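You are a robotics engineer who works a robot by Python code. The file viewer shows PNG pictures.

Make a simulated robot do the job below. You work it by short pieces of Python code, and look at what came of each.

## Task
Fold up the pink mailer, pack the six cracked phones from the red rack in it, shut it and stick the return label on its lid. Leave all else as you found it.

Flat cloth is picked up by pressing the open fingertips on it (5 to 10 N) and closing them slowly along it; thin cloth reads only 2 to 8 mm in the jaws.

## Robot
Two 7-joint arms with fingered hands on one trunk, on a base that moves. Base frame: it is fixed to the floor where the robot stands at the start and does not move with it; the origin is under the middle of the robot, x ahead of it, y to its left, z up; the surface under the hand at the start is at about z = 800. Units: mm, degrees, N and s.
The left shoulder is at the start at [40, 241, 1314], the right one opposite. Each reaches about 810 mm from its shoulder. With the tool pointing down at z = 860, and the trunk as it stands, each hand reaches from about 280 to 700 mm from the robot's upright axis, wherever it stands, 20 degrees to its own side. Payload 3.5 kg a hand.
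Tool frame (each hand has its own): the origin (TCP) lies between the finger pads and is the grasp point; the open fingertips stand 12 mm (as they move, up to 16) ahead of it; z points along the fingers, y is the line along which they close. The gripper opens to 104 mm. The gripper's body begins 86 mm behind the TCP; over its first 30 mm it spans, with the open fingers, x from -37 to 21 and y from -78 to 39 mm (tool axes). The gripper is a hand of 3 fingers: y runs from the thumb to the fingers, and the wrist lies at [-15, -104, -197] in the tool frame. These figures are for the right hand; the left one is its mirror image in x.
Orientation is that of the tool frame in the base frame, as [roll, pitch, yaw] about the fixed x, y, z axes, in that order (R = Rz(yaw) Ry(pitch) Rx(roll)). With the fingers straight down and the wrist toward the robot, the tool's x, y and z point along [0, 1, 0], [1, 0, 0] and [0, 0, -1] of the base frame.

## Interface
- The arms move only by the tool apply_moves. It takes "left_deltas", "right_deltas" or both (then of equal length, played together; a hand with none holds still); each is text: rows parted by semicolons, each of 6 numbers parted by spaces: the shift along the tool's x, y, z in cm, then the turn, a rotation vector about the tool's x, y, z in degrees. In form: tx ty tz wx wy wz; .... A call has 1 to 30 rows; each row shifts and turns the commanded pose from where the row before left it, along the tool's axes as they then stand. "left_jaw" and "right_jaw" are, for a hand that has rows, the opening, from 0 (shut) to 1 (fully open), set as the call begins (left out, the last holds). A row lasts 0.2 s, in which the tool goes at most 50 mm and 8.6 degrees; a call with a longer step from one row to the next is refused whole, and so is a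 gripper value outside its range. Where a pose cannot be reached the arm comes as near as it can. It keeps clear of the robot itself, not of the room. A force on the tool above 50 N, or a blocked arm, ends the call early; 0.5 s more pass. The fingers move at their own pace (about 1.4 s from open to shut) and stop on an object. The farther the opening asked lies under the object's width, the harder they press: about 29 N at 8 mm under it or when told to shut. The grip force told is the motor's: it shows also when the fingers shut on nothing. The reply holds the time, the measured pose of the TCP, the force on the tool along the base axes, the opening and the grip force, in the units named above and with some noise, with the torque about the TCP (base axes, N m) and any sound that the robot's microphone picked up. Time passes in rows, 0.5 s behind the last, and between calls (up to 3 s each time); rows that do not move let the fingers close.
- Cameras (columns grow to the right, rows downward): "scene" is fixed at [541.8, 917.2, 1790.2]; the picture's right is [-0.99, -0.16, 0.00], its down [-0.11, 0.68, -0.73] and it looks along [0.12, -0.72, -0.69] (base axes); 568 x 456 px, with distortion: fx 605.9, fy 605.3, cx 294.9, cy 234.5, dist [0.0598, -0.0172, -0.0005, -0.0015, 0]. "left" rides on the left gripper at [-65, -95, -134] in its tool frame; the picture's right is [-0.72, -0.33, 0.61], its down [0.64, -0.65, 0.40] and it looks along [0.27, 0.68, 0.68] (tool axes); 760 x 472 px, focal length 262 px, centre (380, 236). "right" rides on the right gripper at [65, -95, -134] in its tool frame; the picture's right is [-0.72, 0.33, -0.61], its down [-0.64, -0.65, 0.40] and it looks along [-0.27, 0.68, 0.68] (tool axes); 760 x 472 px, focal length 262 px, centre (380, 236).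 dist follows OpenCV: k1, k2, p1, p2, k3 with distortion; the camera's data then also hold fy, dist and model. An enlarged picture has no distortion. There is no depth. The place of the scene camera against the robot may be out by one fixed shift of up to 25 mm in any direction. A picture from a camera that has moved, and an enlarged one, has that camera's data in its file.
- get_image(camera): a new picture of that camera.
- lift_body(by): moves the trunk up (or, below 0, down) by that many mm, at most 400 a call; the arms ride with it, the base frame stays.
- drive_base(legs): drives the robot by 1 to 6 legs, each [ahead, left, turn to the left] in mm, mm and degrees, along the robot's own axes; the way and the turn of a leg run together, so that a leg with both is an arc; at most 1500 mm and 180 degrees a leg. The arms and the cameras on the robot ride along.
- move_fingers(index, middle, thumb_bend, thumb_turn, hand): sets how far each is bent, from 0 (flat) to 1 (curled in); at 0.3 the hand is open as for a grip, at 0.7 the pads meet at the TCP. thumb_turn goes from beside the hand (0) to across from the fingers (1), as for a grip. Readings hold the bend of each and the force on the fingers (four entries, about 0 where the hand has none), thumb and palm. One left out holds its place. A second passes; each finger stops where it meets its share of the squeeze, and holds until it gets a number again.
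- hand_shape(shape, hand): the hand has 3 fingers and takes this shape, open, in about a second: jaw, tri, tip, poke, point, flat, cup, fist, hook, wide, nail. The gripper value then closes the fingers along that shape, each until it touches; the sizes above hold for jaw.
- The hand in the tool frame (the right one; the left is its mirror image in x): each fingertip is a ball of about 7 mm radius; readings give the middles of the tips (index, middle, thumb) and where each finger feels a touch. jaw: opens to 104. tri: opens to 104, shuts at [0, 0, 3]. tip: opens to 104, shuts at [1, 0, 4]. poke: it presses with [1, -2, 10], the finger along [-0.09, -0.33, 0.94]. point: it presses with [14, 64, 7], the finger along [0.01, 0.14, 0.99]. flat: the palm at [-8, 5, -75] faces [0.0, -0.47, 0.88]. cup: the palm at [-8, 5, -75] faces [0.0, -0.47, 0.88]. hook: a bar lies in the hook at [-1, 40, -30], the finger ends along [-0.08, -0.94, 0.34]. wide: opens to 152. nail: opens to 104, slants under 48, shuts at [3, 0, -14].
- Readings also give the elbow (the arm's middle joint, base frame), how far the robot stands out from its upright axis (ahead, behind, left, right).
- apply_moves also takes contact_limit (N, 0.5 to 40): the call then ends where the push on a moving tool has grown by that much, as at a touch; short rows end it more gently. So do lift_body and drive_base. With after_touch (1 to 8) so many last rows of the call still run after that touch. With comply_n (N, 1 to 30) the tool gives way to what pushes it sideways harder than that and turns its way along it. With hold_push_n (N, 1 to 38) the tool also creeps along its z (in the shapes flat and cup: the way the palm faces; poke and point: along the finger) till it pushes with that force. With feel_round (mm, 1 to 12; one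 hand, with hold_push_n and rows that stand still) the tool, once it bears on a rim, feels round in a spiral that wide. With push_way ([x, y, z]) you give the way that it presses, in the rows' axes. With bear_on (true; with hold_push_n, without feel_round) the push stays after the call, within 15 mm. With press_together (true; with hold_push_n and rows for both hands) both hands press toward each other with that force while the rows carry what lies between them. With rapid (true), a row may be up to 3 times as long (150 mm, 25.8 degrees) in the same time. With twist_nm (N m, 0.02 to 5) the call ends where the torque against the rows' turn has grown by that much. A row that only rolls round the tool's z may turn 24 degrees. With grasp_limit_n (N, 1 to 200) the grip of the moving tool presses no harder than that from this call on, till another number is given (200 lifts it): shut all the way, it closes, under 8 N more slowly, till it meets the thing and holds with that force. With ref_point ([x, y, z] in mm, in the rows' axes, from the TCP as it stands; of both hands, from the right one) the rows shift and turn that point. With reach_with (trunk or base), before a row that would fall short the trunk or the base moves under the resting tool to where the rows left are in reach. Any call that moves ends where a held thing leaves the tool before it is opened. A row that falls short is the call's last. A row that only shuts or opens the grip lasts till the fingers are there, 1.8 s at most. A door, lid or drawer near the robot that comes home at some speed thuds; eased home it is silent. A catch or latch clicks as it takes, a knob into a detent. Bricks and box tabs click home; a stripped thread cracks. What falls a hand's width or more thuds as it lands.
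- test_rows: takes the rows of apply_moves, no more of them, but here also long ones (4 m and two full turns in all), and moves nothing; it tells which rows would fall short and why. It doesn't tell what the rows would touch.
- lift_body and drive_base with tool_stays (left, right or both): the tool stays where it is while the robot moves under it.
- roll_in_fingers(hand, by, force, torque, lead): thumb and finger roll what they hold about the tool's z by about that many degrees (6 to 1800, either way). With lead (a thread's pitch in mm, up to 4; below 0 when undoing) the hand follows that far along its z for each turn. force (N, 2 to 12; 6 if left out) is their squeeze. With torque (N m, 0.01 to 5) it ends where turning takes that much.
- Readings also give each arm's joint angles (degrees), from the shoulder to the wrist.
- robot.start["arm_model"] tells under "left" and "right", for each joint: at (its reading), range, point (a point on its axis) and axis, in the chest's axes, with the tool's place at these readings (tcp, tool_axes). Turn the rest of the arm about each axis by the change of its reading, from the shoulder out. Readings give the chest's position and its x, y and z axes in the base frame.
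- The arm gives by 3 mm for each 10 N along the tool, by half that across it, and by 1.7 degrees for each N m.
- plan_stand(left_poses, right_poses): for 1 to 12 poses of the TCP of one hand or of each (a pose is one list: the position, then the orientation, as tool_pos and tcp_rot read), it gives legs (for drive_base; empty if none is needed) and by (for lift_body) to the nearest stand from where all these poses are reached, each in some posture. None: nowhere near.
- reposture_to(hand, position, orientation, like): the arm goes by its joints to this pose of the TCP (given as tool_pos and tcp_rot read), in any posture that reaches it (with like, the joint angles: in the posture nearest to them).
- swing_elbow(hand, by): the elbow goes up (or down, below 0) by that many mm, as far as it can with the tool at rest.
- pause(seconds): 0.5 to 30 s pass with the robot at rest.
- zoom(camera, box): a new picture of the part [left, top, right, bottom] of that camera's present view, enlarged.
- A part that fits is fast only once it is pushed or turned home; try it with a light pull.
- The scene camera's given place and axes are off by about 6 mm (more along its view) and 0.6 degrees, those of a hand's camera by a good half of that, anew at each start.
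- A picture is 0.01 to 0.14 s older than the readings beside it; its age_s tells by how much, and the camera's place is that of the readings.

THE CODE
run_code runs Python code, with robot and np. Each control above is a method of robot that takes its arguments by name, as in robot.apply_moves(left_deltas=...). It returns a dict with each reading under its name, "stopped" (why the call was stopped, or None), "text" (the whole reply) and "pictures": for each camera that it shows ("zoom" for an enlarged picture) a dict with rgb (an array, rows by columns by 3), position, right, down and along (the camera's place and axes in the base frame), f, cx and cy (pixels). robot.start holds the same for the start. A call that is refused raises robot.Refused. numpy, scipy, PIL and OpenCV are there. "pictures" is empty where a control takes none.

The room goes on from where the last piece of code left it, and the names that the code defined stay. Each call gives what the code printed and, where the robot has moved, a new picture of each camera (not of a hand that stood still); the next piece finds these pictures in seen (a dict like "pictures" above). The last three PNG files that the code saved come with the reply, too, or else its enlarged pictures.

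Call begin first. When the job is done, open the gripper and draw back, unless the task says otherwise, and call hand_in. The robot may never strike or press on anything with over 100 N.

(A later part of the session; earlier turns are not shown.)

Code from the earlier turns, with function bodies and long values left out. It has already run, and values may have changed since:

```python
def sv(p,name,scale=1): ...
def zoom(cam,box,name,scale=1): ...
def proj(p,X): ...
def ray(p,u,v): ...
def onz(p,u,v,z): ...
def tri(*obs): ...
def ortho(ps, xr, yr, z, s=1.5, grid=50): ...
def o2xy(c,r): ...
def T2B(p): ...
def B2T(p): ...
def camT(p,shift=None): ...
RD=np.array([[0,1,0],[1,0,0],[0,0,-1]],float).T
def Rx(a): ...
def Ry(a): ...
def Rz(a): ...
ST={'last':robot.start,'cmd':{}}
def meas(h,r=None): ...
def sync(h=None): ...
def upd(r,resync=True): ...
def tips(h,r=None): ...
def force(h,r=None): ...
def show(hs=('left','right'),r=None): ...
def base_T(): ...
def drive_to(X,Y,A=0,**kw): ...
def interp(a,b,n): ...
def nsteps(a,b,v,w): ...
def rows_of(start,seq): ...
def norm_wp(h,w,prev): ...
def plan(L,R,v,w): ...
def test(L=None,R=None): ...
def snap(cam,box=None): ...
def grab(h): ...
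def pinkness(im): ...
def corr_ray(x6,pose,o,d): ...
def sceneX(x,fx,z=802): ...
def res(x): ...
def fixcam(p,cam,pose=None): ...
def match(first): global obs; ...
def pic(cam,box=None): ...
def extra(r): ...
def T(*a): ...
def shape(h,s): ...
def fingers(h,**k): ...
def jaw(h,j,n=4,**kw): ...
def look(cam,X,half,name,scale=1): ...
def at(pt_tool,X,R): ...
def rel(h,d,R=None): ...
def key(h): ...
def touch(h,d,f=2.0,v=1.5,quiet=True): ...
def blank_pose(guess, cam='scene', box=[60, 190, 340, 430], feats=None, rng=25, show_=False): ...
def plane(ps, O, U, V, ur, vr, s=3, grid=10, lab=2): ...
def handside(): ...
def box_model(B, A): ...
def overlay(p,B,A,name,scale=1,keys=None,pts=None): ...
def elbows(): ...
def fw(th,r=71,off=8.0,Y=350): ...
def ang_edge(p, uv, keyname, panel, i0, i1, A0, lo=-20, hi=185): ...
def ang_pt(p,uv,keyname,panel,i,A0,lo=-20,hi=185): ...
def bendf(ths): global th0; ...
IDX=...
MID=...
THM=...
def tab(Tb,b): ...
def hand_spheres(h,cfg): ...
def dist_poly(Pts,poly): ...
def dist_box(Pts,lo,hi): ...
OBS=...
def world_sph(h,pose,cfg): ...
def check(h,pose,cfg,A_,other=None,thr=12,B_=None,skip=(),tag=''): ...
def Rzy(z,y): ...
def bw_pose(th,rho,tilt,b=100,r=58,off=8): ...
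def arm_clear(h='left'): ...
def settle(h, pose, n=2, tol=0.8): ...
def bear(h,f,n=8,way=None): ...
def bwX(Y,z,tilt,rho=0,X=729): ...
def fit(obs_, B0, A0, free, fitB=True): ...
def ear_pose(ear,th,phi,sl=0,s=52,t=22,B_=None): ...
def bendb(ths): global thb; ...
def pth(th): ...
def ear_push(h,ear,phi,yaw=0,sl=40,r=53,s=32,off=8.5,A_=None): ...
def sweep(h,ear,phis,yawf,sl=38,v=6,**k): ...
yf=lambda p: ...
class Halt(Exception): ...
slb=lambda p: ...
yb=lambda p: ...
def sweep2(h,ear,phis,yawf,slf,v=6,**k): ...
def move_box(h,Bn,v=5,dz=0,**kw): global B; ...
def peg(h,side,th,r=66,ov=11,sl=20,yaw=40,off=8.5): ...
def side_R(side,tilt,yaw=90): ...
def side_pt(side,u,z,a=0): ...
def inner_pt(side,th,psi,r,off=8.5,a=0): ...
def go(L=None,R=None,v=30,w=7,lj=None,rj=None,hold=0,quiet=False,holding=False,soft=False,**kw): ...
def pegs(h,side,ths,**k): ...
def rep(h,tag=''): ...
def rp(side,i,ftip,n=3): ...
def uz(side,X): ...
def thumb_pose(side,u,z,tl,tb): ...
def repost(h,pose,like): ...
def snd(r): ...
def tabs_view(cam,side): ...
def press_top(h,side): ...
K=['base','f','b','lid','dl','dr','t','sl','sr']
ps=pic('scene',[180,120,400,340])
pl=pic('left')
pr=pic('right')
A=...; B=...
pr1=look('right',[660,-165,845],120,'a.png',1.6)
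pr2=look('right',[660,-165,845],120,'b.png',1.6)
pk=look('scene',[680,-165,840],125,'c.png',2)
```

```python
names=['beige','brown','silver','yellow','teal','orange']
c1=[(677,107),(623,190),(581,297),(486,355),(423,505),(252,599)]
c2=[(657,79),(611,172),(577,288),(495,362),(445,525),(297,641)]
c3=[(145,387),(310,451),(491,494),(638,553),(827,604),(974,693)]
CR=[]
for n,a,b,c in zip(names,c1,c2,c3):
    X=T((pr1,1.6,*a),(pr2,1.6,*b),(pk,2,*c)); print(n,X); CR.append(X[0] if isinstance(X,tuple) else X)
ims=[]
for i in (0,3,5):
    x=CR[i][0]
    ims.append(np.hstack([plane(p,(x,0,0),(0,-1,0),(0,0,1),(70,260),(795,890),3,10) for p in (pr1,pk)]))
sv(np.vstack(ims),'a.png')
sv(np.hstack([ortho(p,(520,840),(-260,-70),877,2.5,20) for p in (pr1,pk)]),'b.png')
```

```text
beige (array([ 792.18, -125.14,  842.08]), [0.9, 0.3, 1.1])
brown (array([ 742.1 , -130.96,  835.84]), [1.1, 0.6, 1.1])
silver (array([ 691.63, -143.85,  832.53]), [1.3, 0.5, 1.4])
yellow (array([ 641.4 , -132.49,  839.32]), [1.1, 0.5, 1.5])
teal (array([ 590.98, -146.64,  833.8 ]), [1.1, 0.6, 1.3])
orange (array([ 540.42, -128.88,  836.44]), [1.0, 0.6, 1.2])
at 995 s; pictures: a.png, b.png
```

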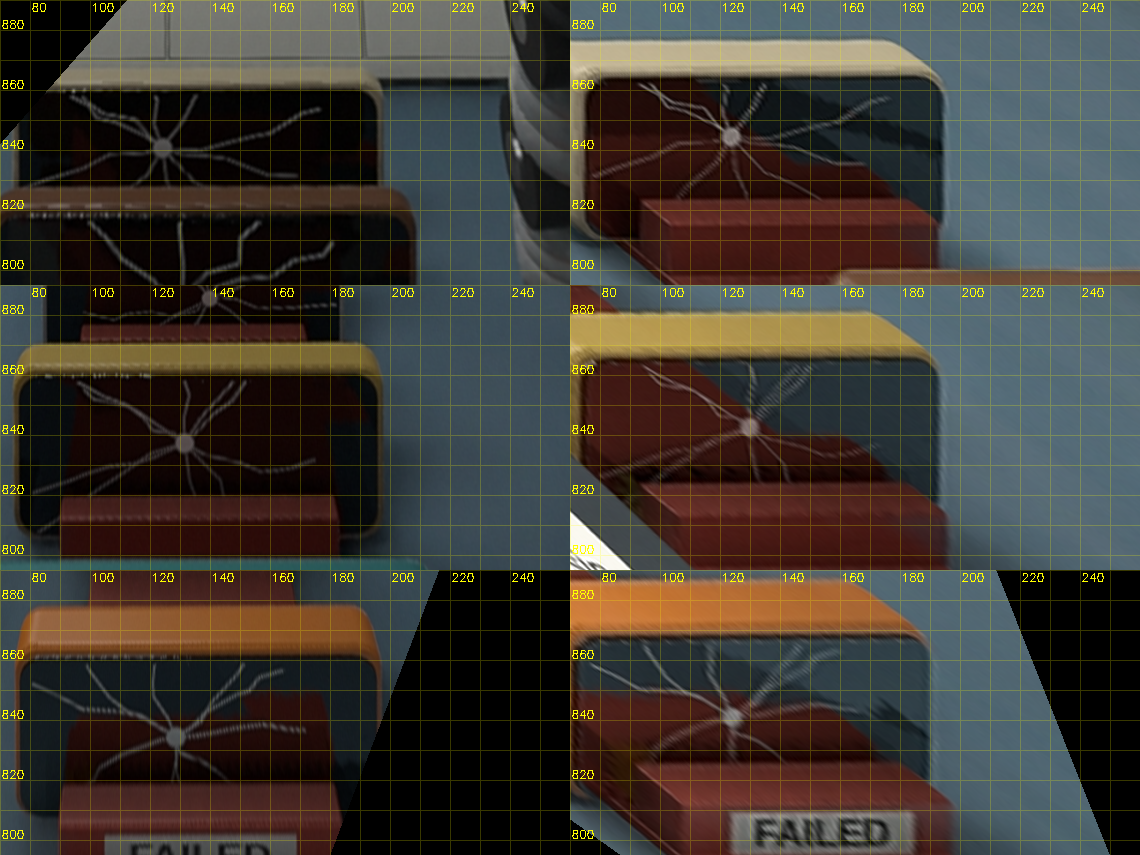

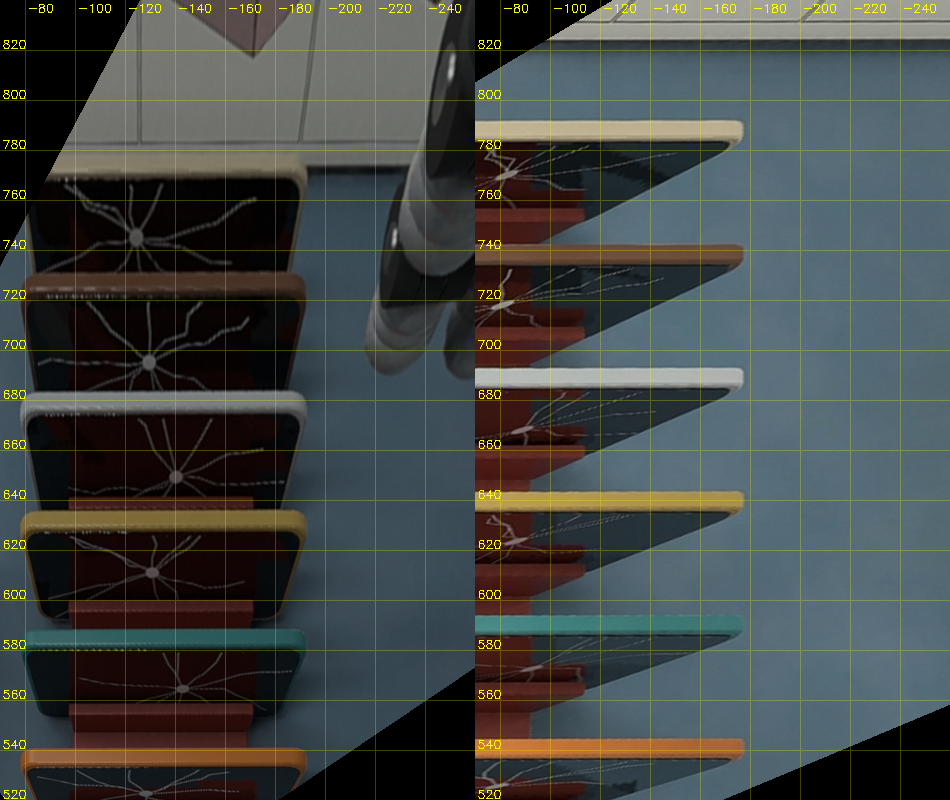

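```python
print(IDX); print(MID); print(THM)
sv(np.hstack([ortho(p,(520,820),(-215,-55),863,3,10) for p in (pr1,pr2,pk)]),'b.png')
OBS['wall']=((-500,-500,0),(1100,-400,2000))
```

```text
{0.0: [(11, 67, -53), (11, 88, -36), (11, 97, -24)], 0.15: [(9, 62, -47), (9, 76, -25), (9, 78, -7)], 0.3: [(9, 49, -37), (7, 57, -12), (6, 59, 3)], 0.7: [(9, 21, -36), (7, 12, -10), (6, 7, 4)], 0.85: [(9, 25, -31), (6, 2, -20), (5, -14, -22)], 1.0: [(9, 25, -31), (6, 0, -35), (5, -7, -56)]}
{0.0: [(-11, 73, -53), (-11, 95, -35), (-11, 105, -20)], 0.15: [(-11, 72, -52), (-11, 84, -24), (-11, 85, -3)], 0.3: [(-11, 66, -42), (-11, 66, -12), (-11, 59, 4)], 0.7: [(-11, 36, -30), (-11, 20, -7), (-11, 7, 4)], 0.85: [(-11, 32, -30), (-11, 4, -20), (-10, -12, -28)], 1.0: [(-11, 30, -31), (-11, 0, -33), (-10, -6, -56)]}
{0.0: [(0, -42, -56), (0, -66, -28), (0, -79, -8)], 0.3: [(0, -45, -54), (0, -58, -19), (0, -60, 2)], 0.7: [(0, -30, -51), (0, -16, -18), (0, -8, 3)]}
at 995 s; pictures: b.png
```

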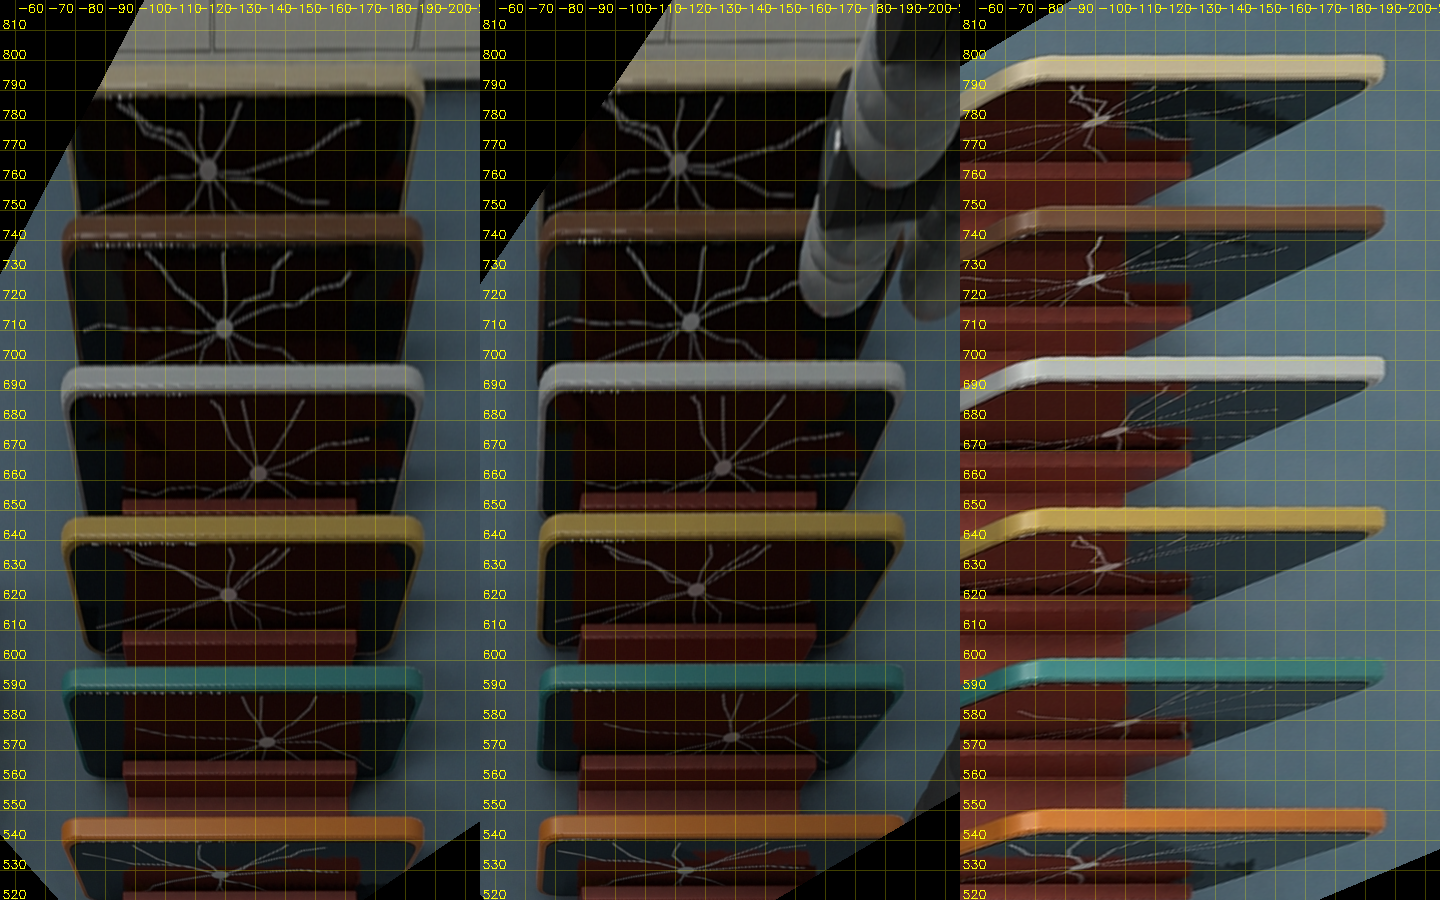

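```python
PX=[795,745,695,644.5,594.5,544.5]; PY=-135.5
def bx(a,b,z): return np.array([B[0],B[1],0])+Rz(B[2])@np.array([a,b,z],float)
def bR(tilt): return Rz(B[2])@Ry(-tilt)@RD
print(bR(30)[:,2])
def wbend(w): return 0.7-0.4*w/104
def thumb_at(a,z,tilt,w,b=0): return at((0,-(w/2+7),3),bx(a,b,z),bR(tilt))
for k in (0,1,5):
    zk=802+8*k; a0=55
    for (da,dz,tl,w) in [(-27.5,33.7,30,8),(-33,30.5,30,20),(-40,20,27,20),(-47,15,25,34),(-54,7.5 if k==0 else 5,23,34),(-60,7.5 if k==0 else 0,22,34),(-72,7.5 if k==0 else 0,20,34),(-53.5,7.5 if k==0 else 4,20,34)]:
        bb=wbend(w); check('right',thumb_at(a0+da,zk+dz,tl,w),(bb,bb,bb),A,thr=10,tag=str((k,da,tl)),skip=('table','base'))
drive_to(178,245); arm_clear('right'); arm_clear('left')
test(R=[((PX[0],PY,950),RD),((PX[0],PY,850),RD),((PX[0],PY,960),RD),((600,0,960),RD),((620,327,960),bR(30)),thumb_at(27,835,30,8),thumb_at(-17,809,20,34)])
```

```text
[ 0.5  -0.02 -0.87]
(0, -27.5, 30) mid/b 10; mid/lid 10
(0, -33, 30) mid/b 7; mid/lid 7
(0, -40, 27) 
(0, -47, 25) mid/b 6; mid/lid 7
(0, -54, 23) pal/f 9
(0, -60, 22) 
(0, -72, 20) thu/f 7
(0, -53.5, 20) mid/b 8
(1, -27.5, 30) 
(1, -33, 30) mid/b 7; mid/lid 7
(1, -40, 27) 
(1, -47, 25) mid/b 6; mid/lid 7
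(1, -54, 23) 
(1, -60, 22) 
(1, -72, 20) thu/f 7
(1, -53.5, 20) mid/b 8
(5, -27.5, 30) 
(5, -33, 30) mid/lid 9
(5, -40, 27) 
(5, -47, 25) mid/b 9; mid/lid 8
(5, -54, 23) 
(5, -60, 22) 
(5, -72, 20) 
(5, -53.5, 20) mid/b 10; mid/lid 10
base [180.59 240.16  -0.75] None ['stops so far: 1']
right elbow [ 240. -285. 1196.] wrist [ 482. -142. 1196.] {'wall': 60}
left elbow [ 261.  617. 1031.] wrist [ 457.  544. 1216.] {}
every row is in reach
right fingertips at the last pose, as now bent (base frame): [[735.0, 60.0, 839.0], [730.0, 44.0, 837.0], [633.0, 100.0, 799.0]]
at 997 s; pictures: scene, right, left
```

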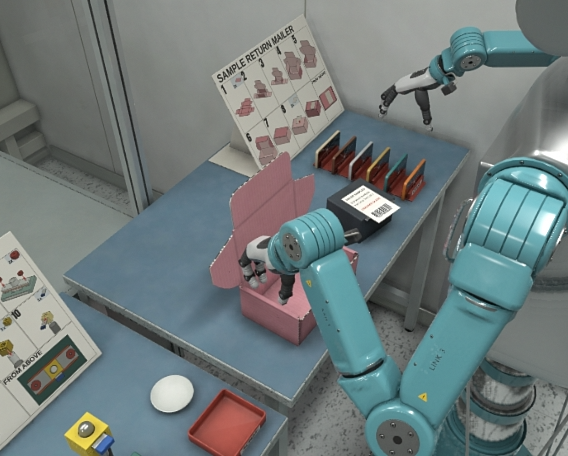

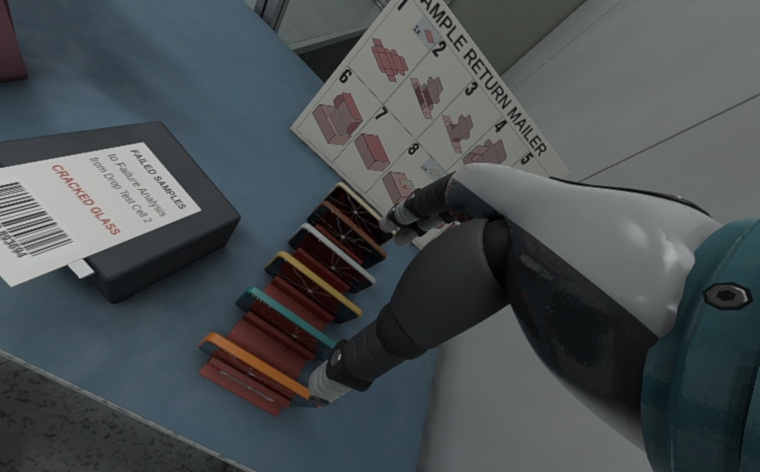

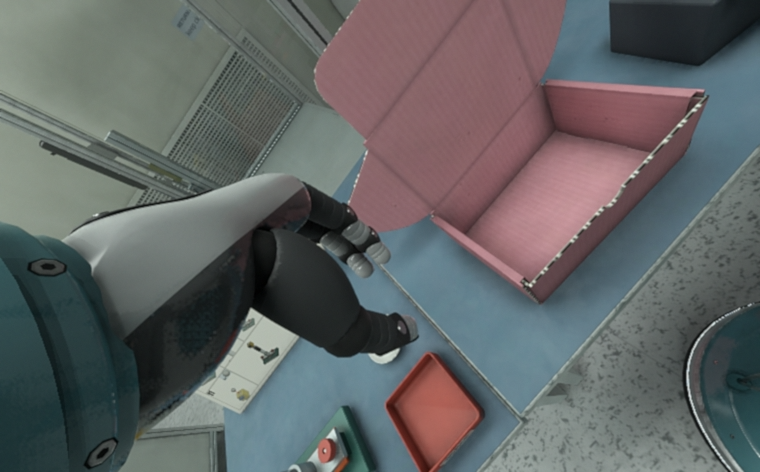

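```python
go(R=[((700,PY,960),RD),((PX[0],PY,920),RD)],rj=0.27,grasp_limit_n=14)
go(R=((PX[0],PY,880),RD),v=10); settle('right',((PX[0],PY,880),RD)) if False else None
arm_clear('right'); print(tips('right'))
look('right',[PX[0],PY,860],70,'a.png',1.3); look('scene',[PX[0],PY,860],70,'b.png',1.5);
```

```text
R p [ 795.  -136.7  918.8] z [ 0. -0. -1.] y [1.   0.01 0.  ] F [-0.3  0.2 -0.1] w 27.5 gf 0.0 ff [0.0, 0.0, 0.0, 0.1, 0.0, 0.0]
  stop: None ['stops so far: 1']
R p [ 795.5 -135.5  881. ] z [ 0. -0. -1.] y [1.   0.01 0.  ] F [ 0.1 -0.8 -1.1] w 27.5 gf 0.0 ff [0.0, 0.1, 0.0, 0.0, 0.0, 0.0]
  stop: None ['stops so far: 1']
right elbow [ 415. -144. 1119.] wrist [ 691. -150. 1078.] {}
[[ 817.04 -130.06  876.42]
 [ 817.15 -147.46  877.58]
 [ 773.97 -135.22  877.56]]
at 1001 s; pictures: scene, right, a.png, b.png
```

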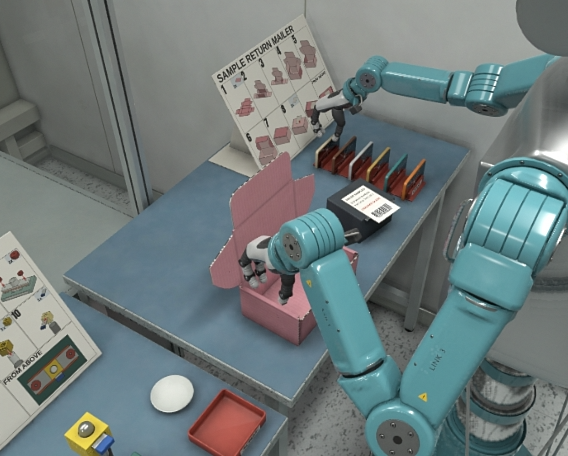

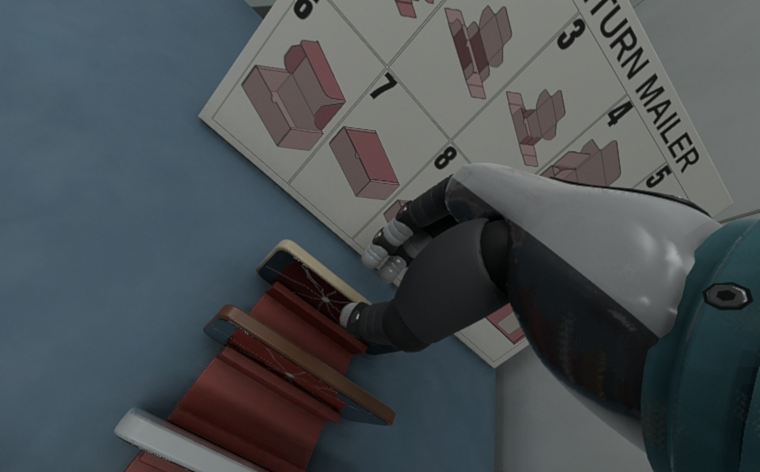

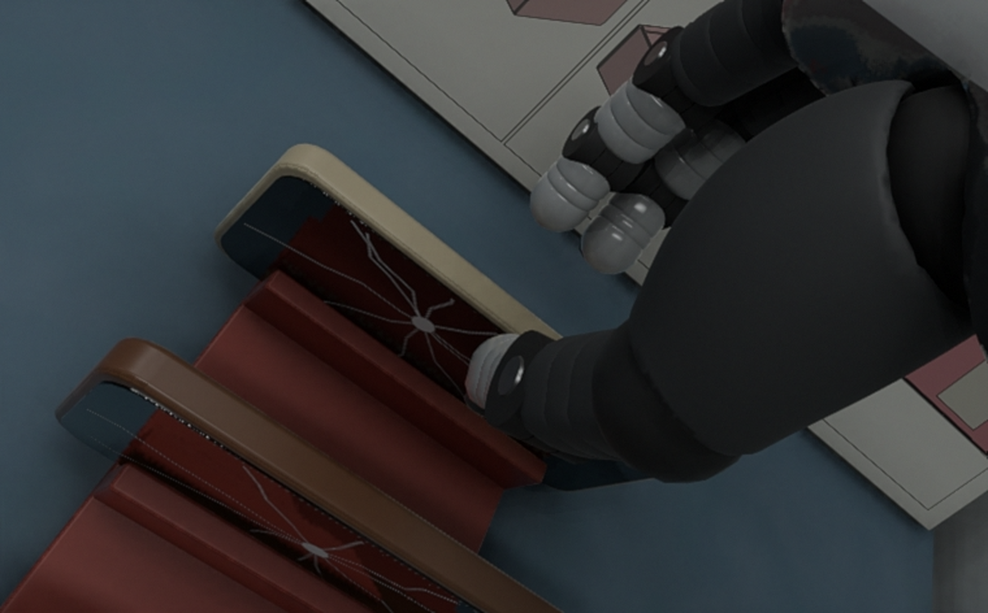

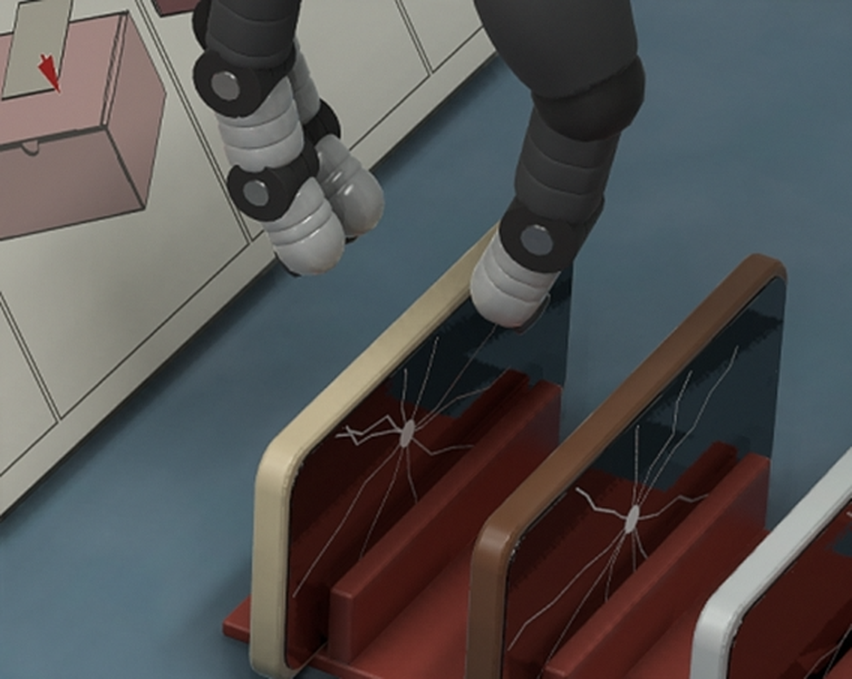

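```python
q=look('right',[PX[0],PY,860],70,None)
print(T((q,1.3,423,324),(pr1,1.6,677,107),(pr2,1.6,657,79)), T((q,1.3,423,324),(pk,2,145,387)))
print(T((q,1.3,315,551),(pr1,1.6,623,190),(pr2,1.6,611,172)))
r=go(R=((PX[0]+0.5,PY,851),RD),v=4,contact_limit=3)
r=jaw('right',0.0,6,grasp_limit_n=14); show(['right']); print(tips('right'))
```

```text
(array([ 787.73, -125.43,  845.38]), [1.7, 1.0, 0.8]) (array([ 793.22, -128.95,  839.64]), [1.6, 1.6])
(array([ 738.44, -131.3 ,  839.  ]), [1.8, 1.4, 0.5])
R p [ 796.5 -135.   852.3] z [ 0. -0. -1.] y [1.   0.01 0.  ] F [ 0.3 -0.3  0.4] w 27.5 gf 0.0 ff [0.0, 0.0, 0.0, 0.1, 0.0, 0.0]
  stop: None ['stops so far: 1']
R p [ 796.6 -135.1  852.1] z [ 0. -0. -1.] y [1. 0. 0.] F [-0.2  0.1  0.3] w 3.8 gf 14.0 ff [8.4, 4.1, 0.0, 0.1, 12.4, 0.0]
  stop: None ['right_touch: [[5.9, 3.9, 3.8], [-10.7, 4.0, 4.1], [0.3, -3.8, 3.5]]', 'stops so far: 1']
[[ 805.5  -129.3   848.3 ]
 [ 805.67 -146.1   848.35]
 [ 787.72 -134.67  849.28]]
at 1006 s; pictures: scene, right, 904_zoom.png
```

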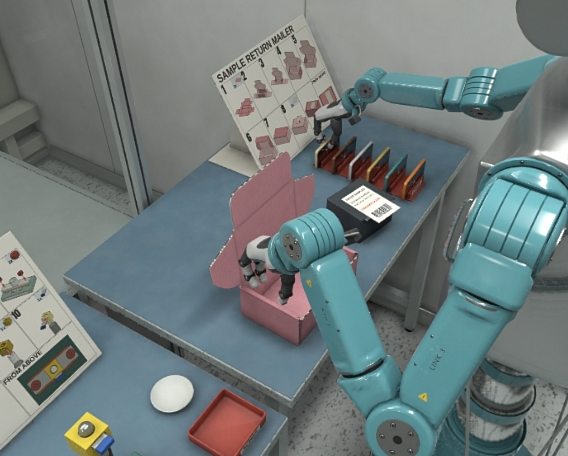

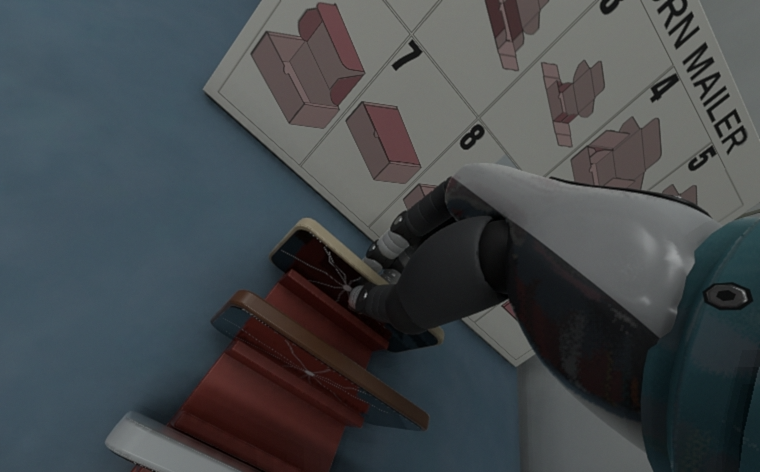

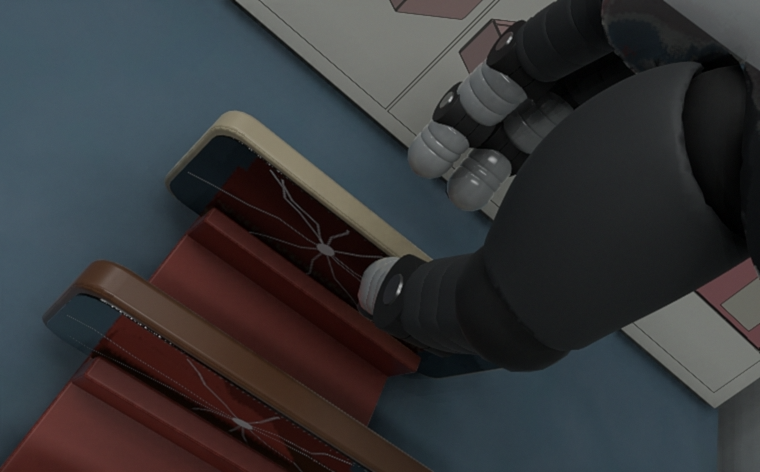

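```python
def carry():
    p=ST['cmd']['right'][0]
    go(R=rel('right',(0,0,30)),v=6,holding=True,quiet=True); 
    go(R=[((p[0],PY,960),RD),((min(p[0],610),PY+60,965),RD),((605,120,965),bR(10)),(bx(15,1,955),bR(30))],v=25,holding=True)
    arm_clear('right')
carry()
r=upd(robot.pause(seconds=1),False); print(force('right'),r['right_touch'])
ql=look('left',bx(30,0,900),120,'a.png',1.4); qr=look('right',bx(30,0,930),80,'b.png',1.4)
```

```text
R p [614.9 326.8 955.9] z [ 0.5  -0.03 -0.86] y [ 0.86 -0.04  0.5 ] F [-0.7  0.3 -1.6] w 3.5 gf 13.7 ff [8.1, 4.8, 0.0, 0.1, 13.3, 0.0]
  stop: None ['right_touch: [[5.4, 3.9, 4.5], [-9.6, 4.7, 3.9], [0.6, -3.8, 2.2]]', 'stops so far: 1']
right elbow [ 362.   51. 1035.] wrist [ 425.  321. 1074.] {}
[-0.22  0.56 -1.6 ] [[6.4, 2.9, 3.9], [-10.1, 3.8, 4.4], [0.6, -3.9, 2.8]]
at 1014 s; pictures: scene, right, a.png, b.png
```

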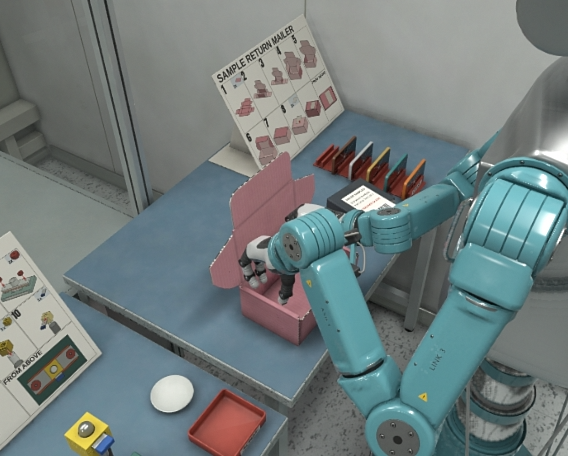

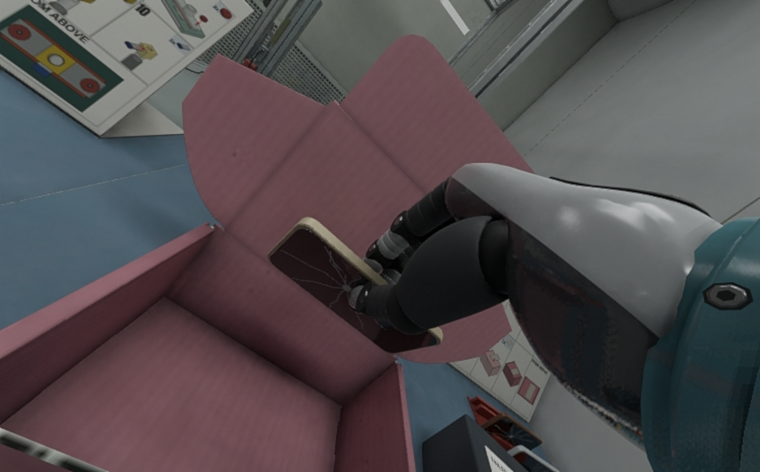

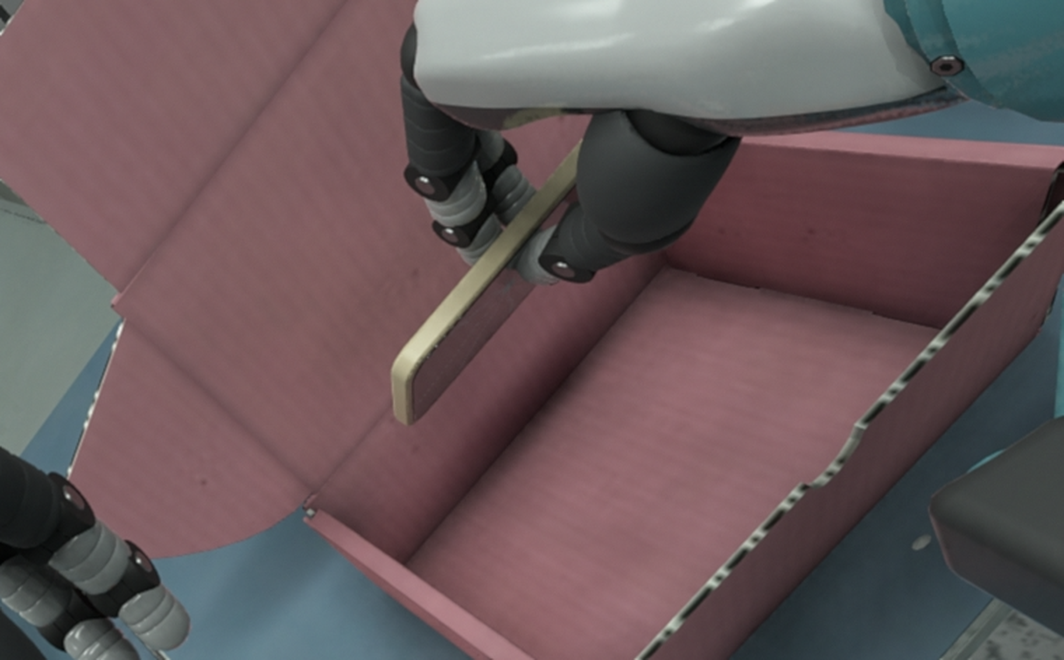

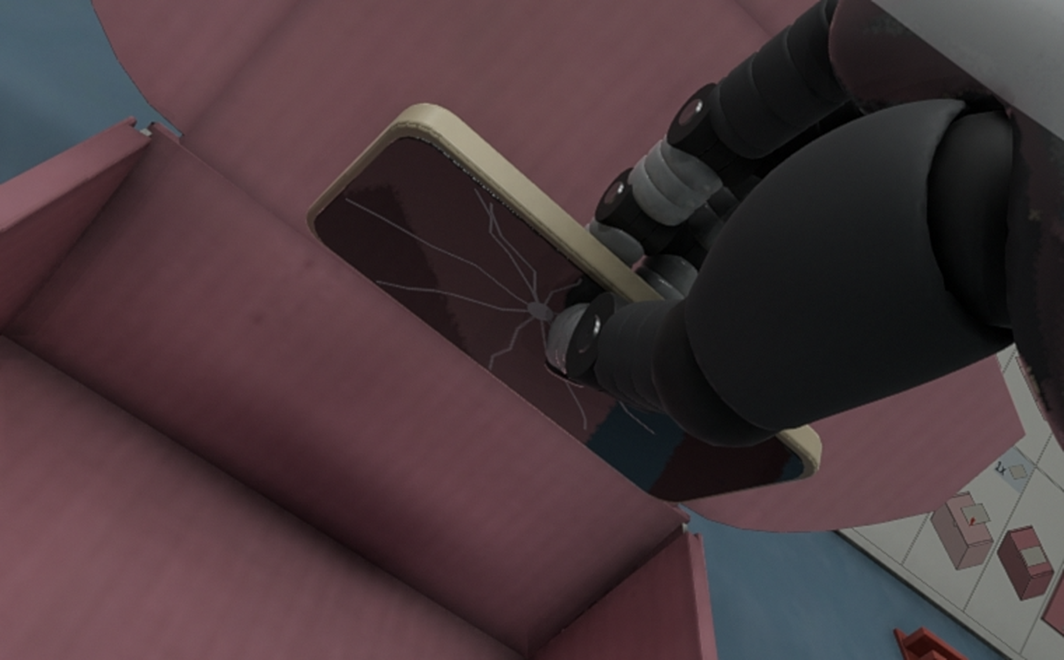

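```python
def ph_pts(z0=-11.5):
    p,R=meas('right'); return [p+R@[x,y,z] for x in (-62,60) for y in (-3.9,3.9) for z in (z0,z0+59)]
def foot_pose(a0,z,tl=30): return at((0,-3.9,47.5),bx(a0,1,z),bR(tl))
go(R=[foot_pose(50,860),foot_pose(55,810)],v=10,holding=True); arm_clear('right')
ql=look('left',bx(20,0,840),110,None); qr=look('right',bx(30,0,830),90,None)
overlay(ql,B,A,'a.png',1.4,keys=K,pts=ph_pts()); overlay(qr,B,A,'b.png',1.4,keys=K,pts=ph_pts());
```

```text
R p [634.1 327.  855.1] z [ 0.5  -0.03 -0.86] y [ 0.86 -0.04  0.5 ] F [-0.1 -0.9 -1.6] w 3.2 gf 13.7 ff [7.8, 4.6, 0.2, 0.0, 12.7, 0.1]
  stop: None ['right_touch: [[5.3, 4.3, 3.7], [-9.7, 3.2, 5.0], [-0.5, -4.4, 2.9]]', 'stops so far: 1']
right elbow [ 378.   61. 1049.] wrist [445. 321. 973.] {}
at 1017 s; pictures: scene, right, a.png, b.png
```

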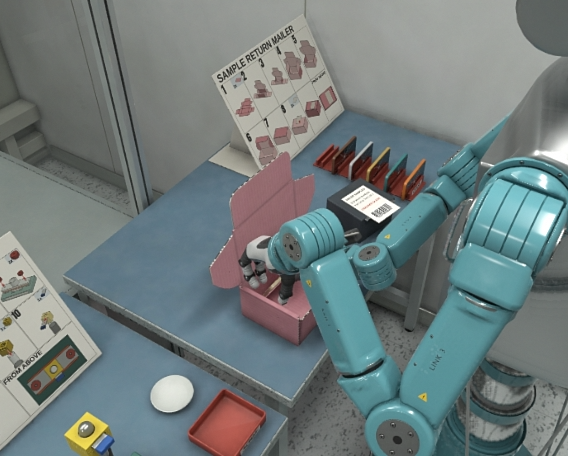

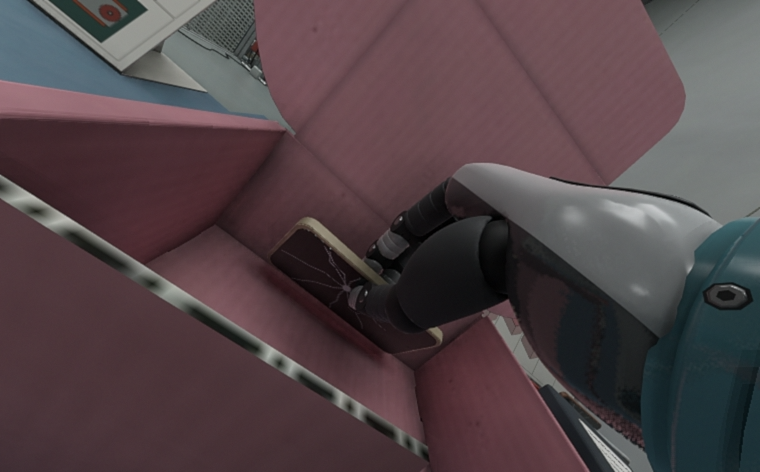

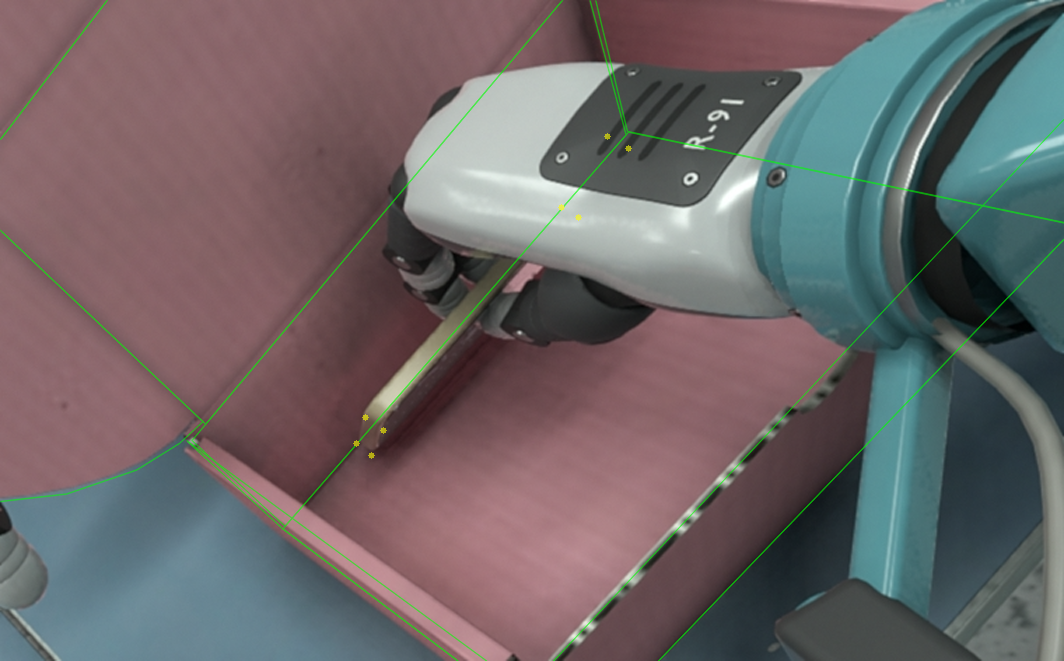

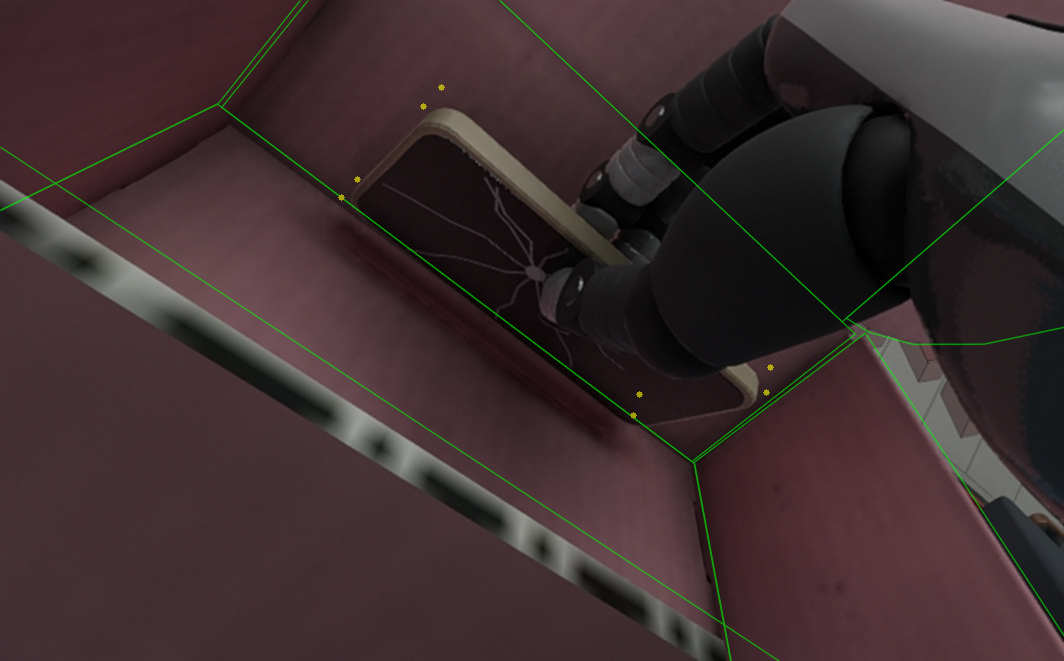

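```python
def foot_now():
    p,R=meas('right'); return Rz(-B[2])@(p+R@[0,-3.9,47.5]-np.array([B[0],B[1],0]))
r=touch('right',(0,0,-13),f=1.5,v=1.0); print(r['stopped'],foot_now(),force('right'),r.get('right_touch'))
```

```text
(touch)
stopped in row 10 (right hand): the force on the tool changed by as much as was asked; the commanded pose now lies on the row's line, as far along as the tool got [ 56.59   0.05 804.52] [-0.84  0.2   0.9 ] [[6.0, 3.8, 4.0], [-9.7, 2.8, 4.4], [0.0, -3.3, 2.6]]
at 1019 s; pictures: scene, right
```

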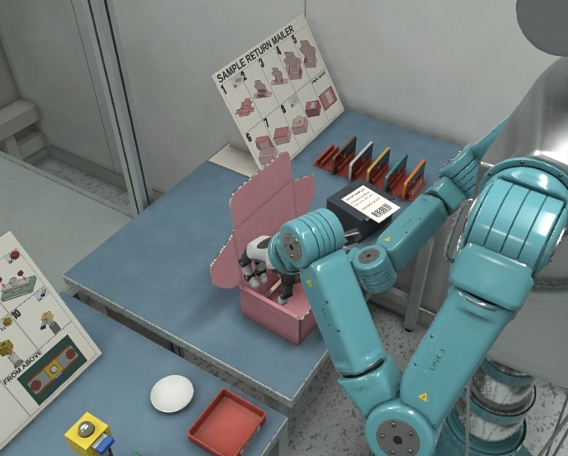

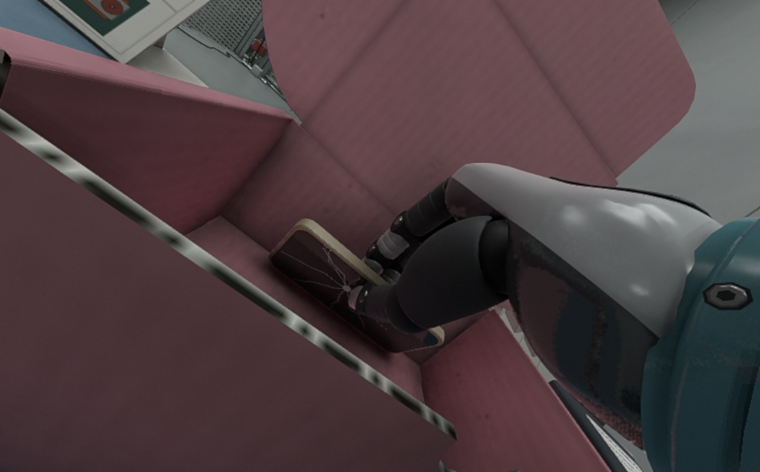

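```python
zk=803; a0=55
r=jaw('right',20/104,3); print(r['right_finger forces'],snd(r))
r=go(R=[thumb_at(a0-40,zk+21,27,20,1)],v=3,w=1.5,quiet=True,soft=True); print(r['right_finger forces'],r.get('right_touch'))
look('left',bx(20,0,830),90,'a.png',1.2)
r=jaw('right',34/104,3); print(r['right_finger forces'],snd(r))
r=go(R=[thumb_at(a0-54,zk+9,23,34,1)],v=3,w=1.5,soft=True); 
look('left',bx(20,0,830),90,'b.png',1.2); look('right',bx(20,0,815),70,'c.png',1.2);
```

```text
[0.0, 0.0, 0.0, 0.1, 0.4, 0.1] None
[0.0, 0.1, 0.0, 0.0, 0.5, 0.0] [None, None, [0.2, -14.6, -8.7]]
[0.0, 0.1, 0.0, 0.0, 0.5, 0.0] None
R p [621.8 326.8 825.1] z [ 0.39 -0.02 -0.92] y [ 0.92 -0.04  0.39] F [ 0.4 -0.8  0.7] w 34.3 gf 0.1 ff [0.0, 0.0, 0.0, 0.0, 0.4, 0.1]
  stop: None ['right_touch: [-, -, [3.7, -27.9, 11.3]]', 'stops so far: 1']
at 1026 s; pictures: scene, right, a.png, b.png, c.png
```

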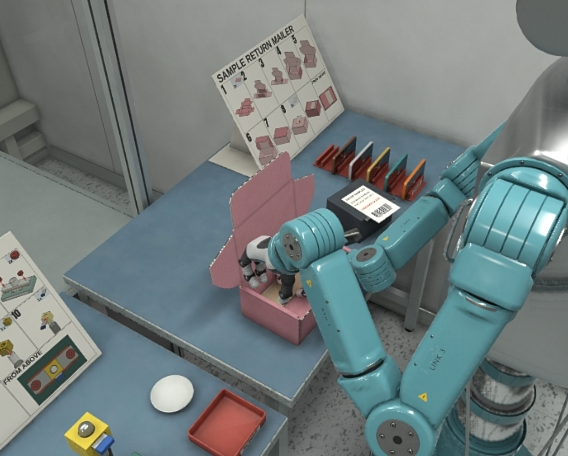

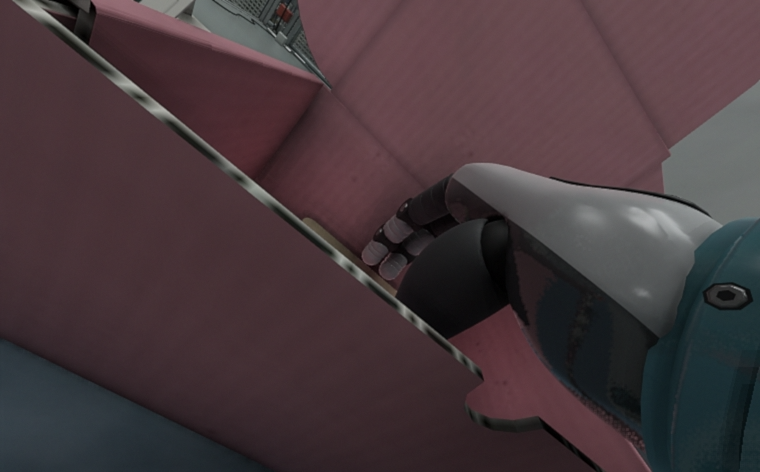

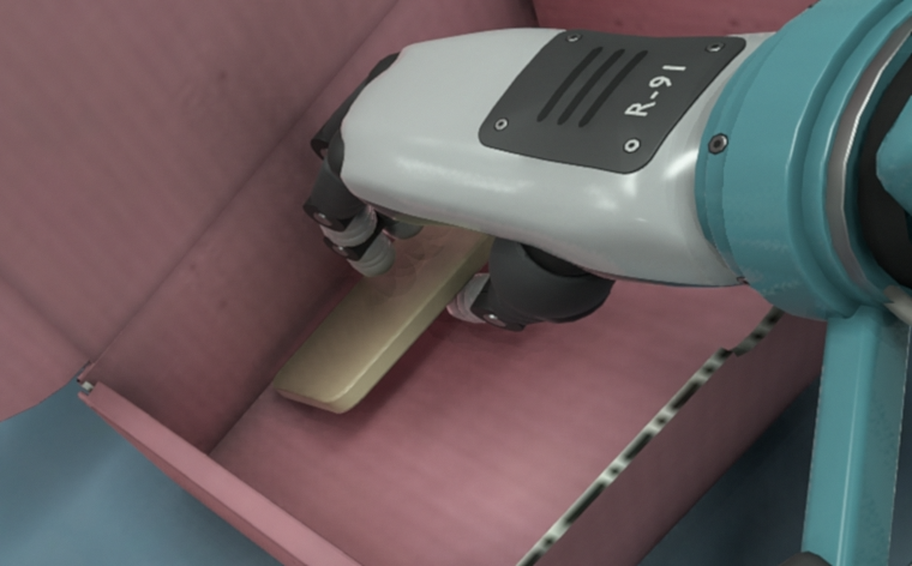

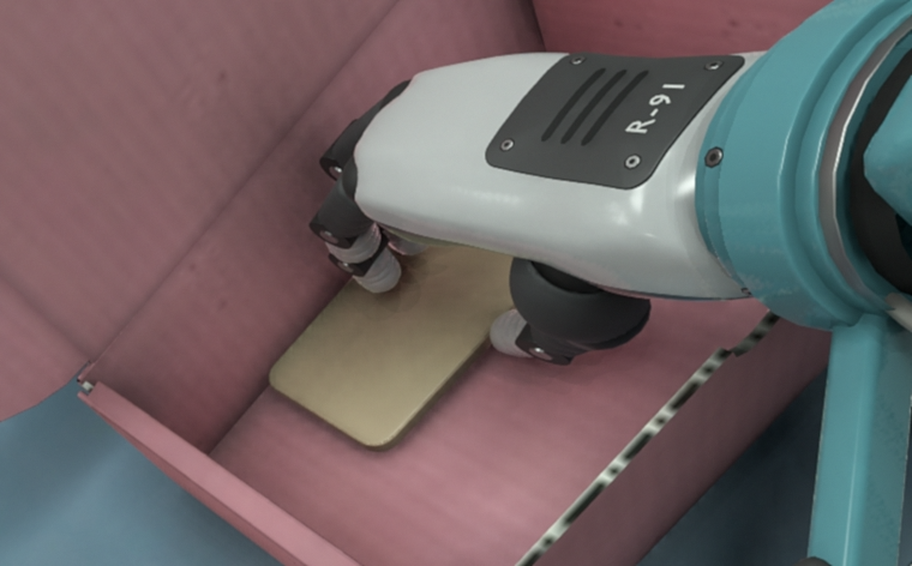

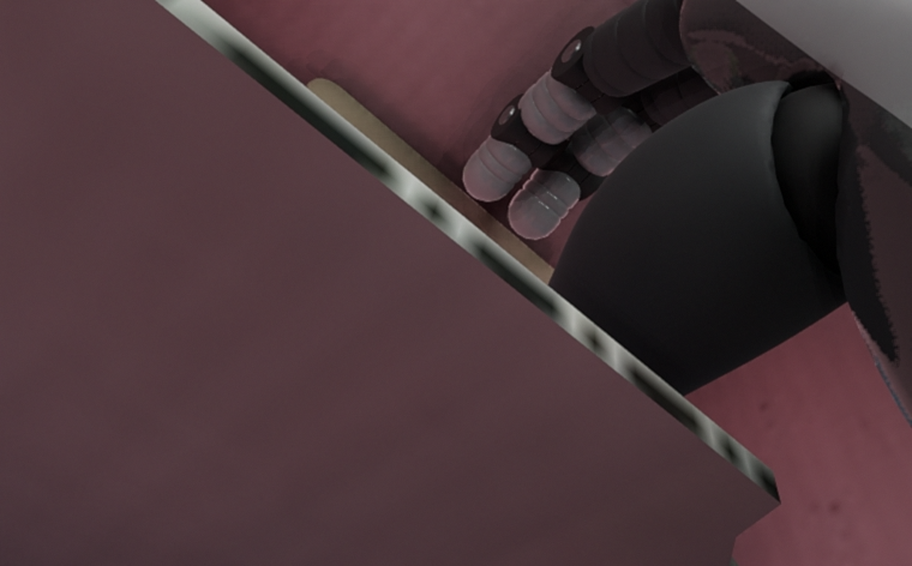

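```python
print(snd(r))
go(R=[thumb_at(a0-56,zk+20,22,34,1),(bx(12,1,940),bR(20))],v=15,quiet=True)
def boxview(z,name='a.png',cams=('left','right')):
    ims=[]
    for c in cams:
        q=look(c,bx(25,0,z),115,None)
        ims.append(plane(q,bx(0,0,z),-Rz(B[2])[:,1],Rz(B[2])[:,0],(-110,110),(-75,85),3,10))
    sv(np.hstack(ims),name)
boxview(810)
```

```text
None
at 1029 s; pictures: scene, right, a.png
```

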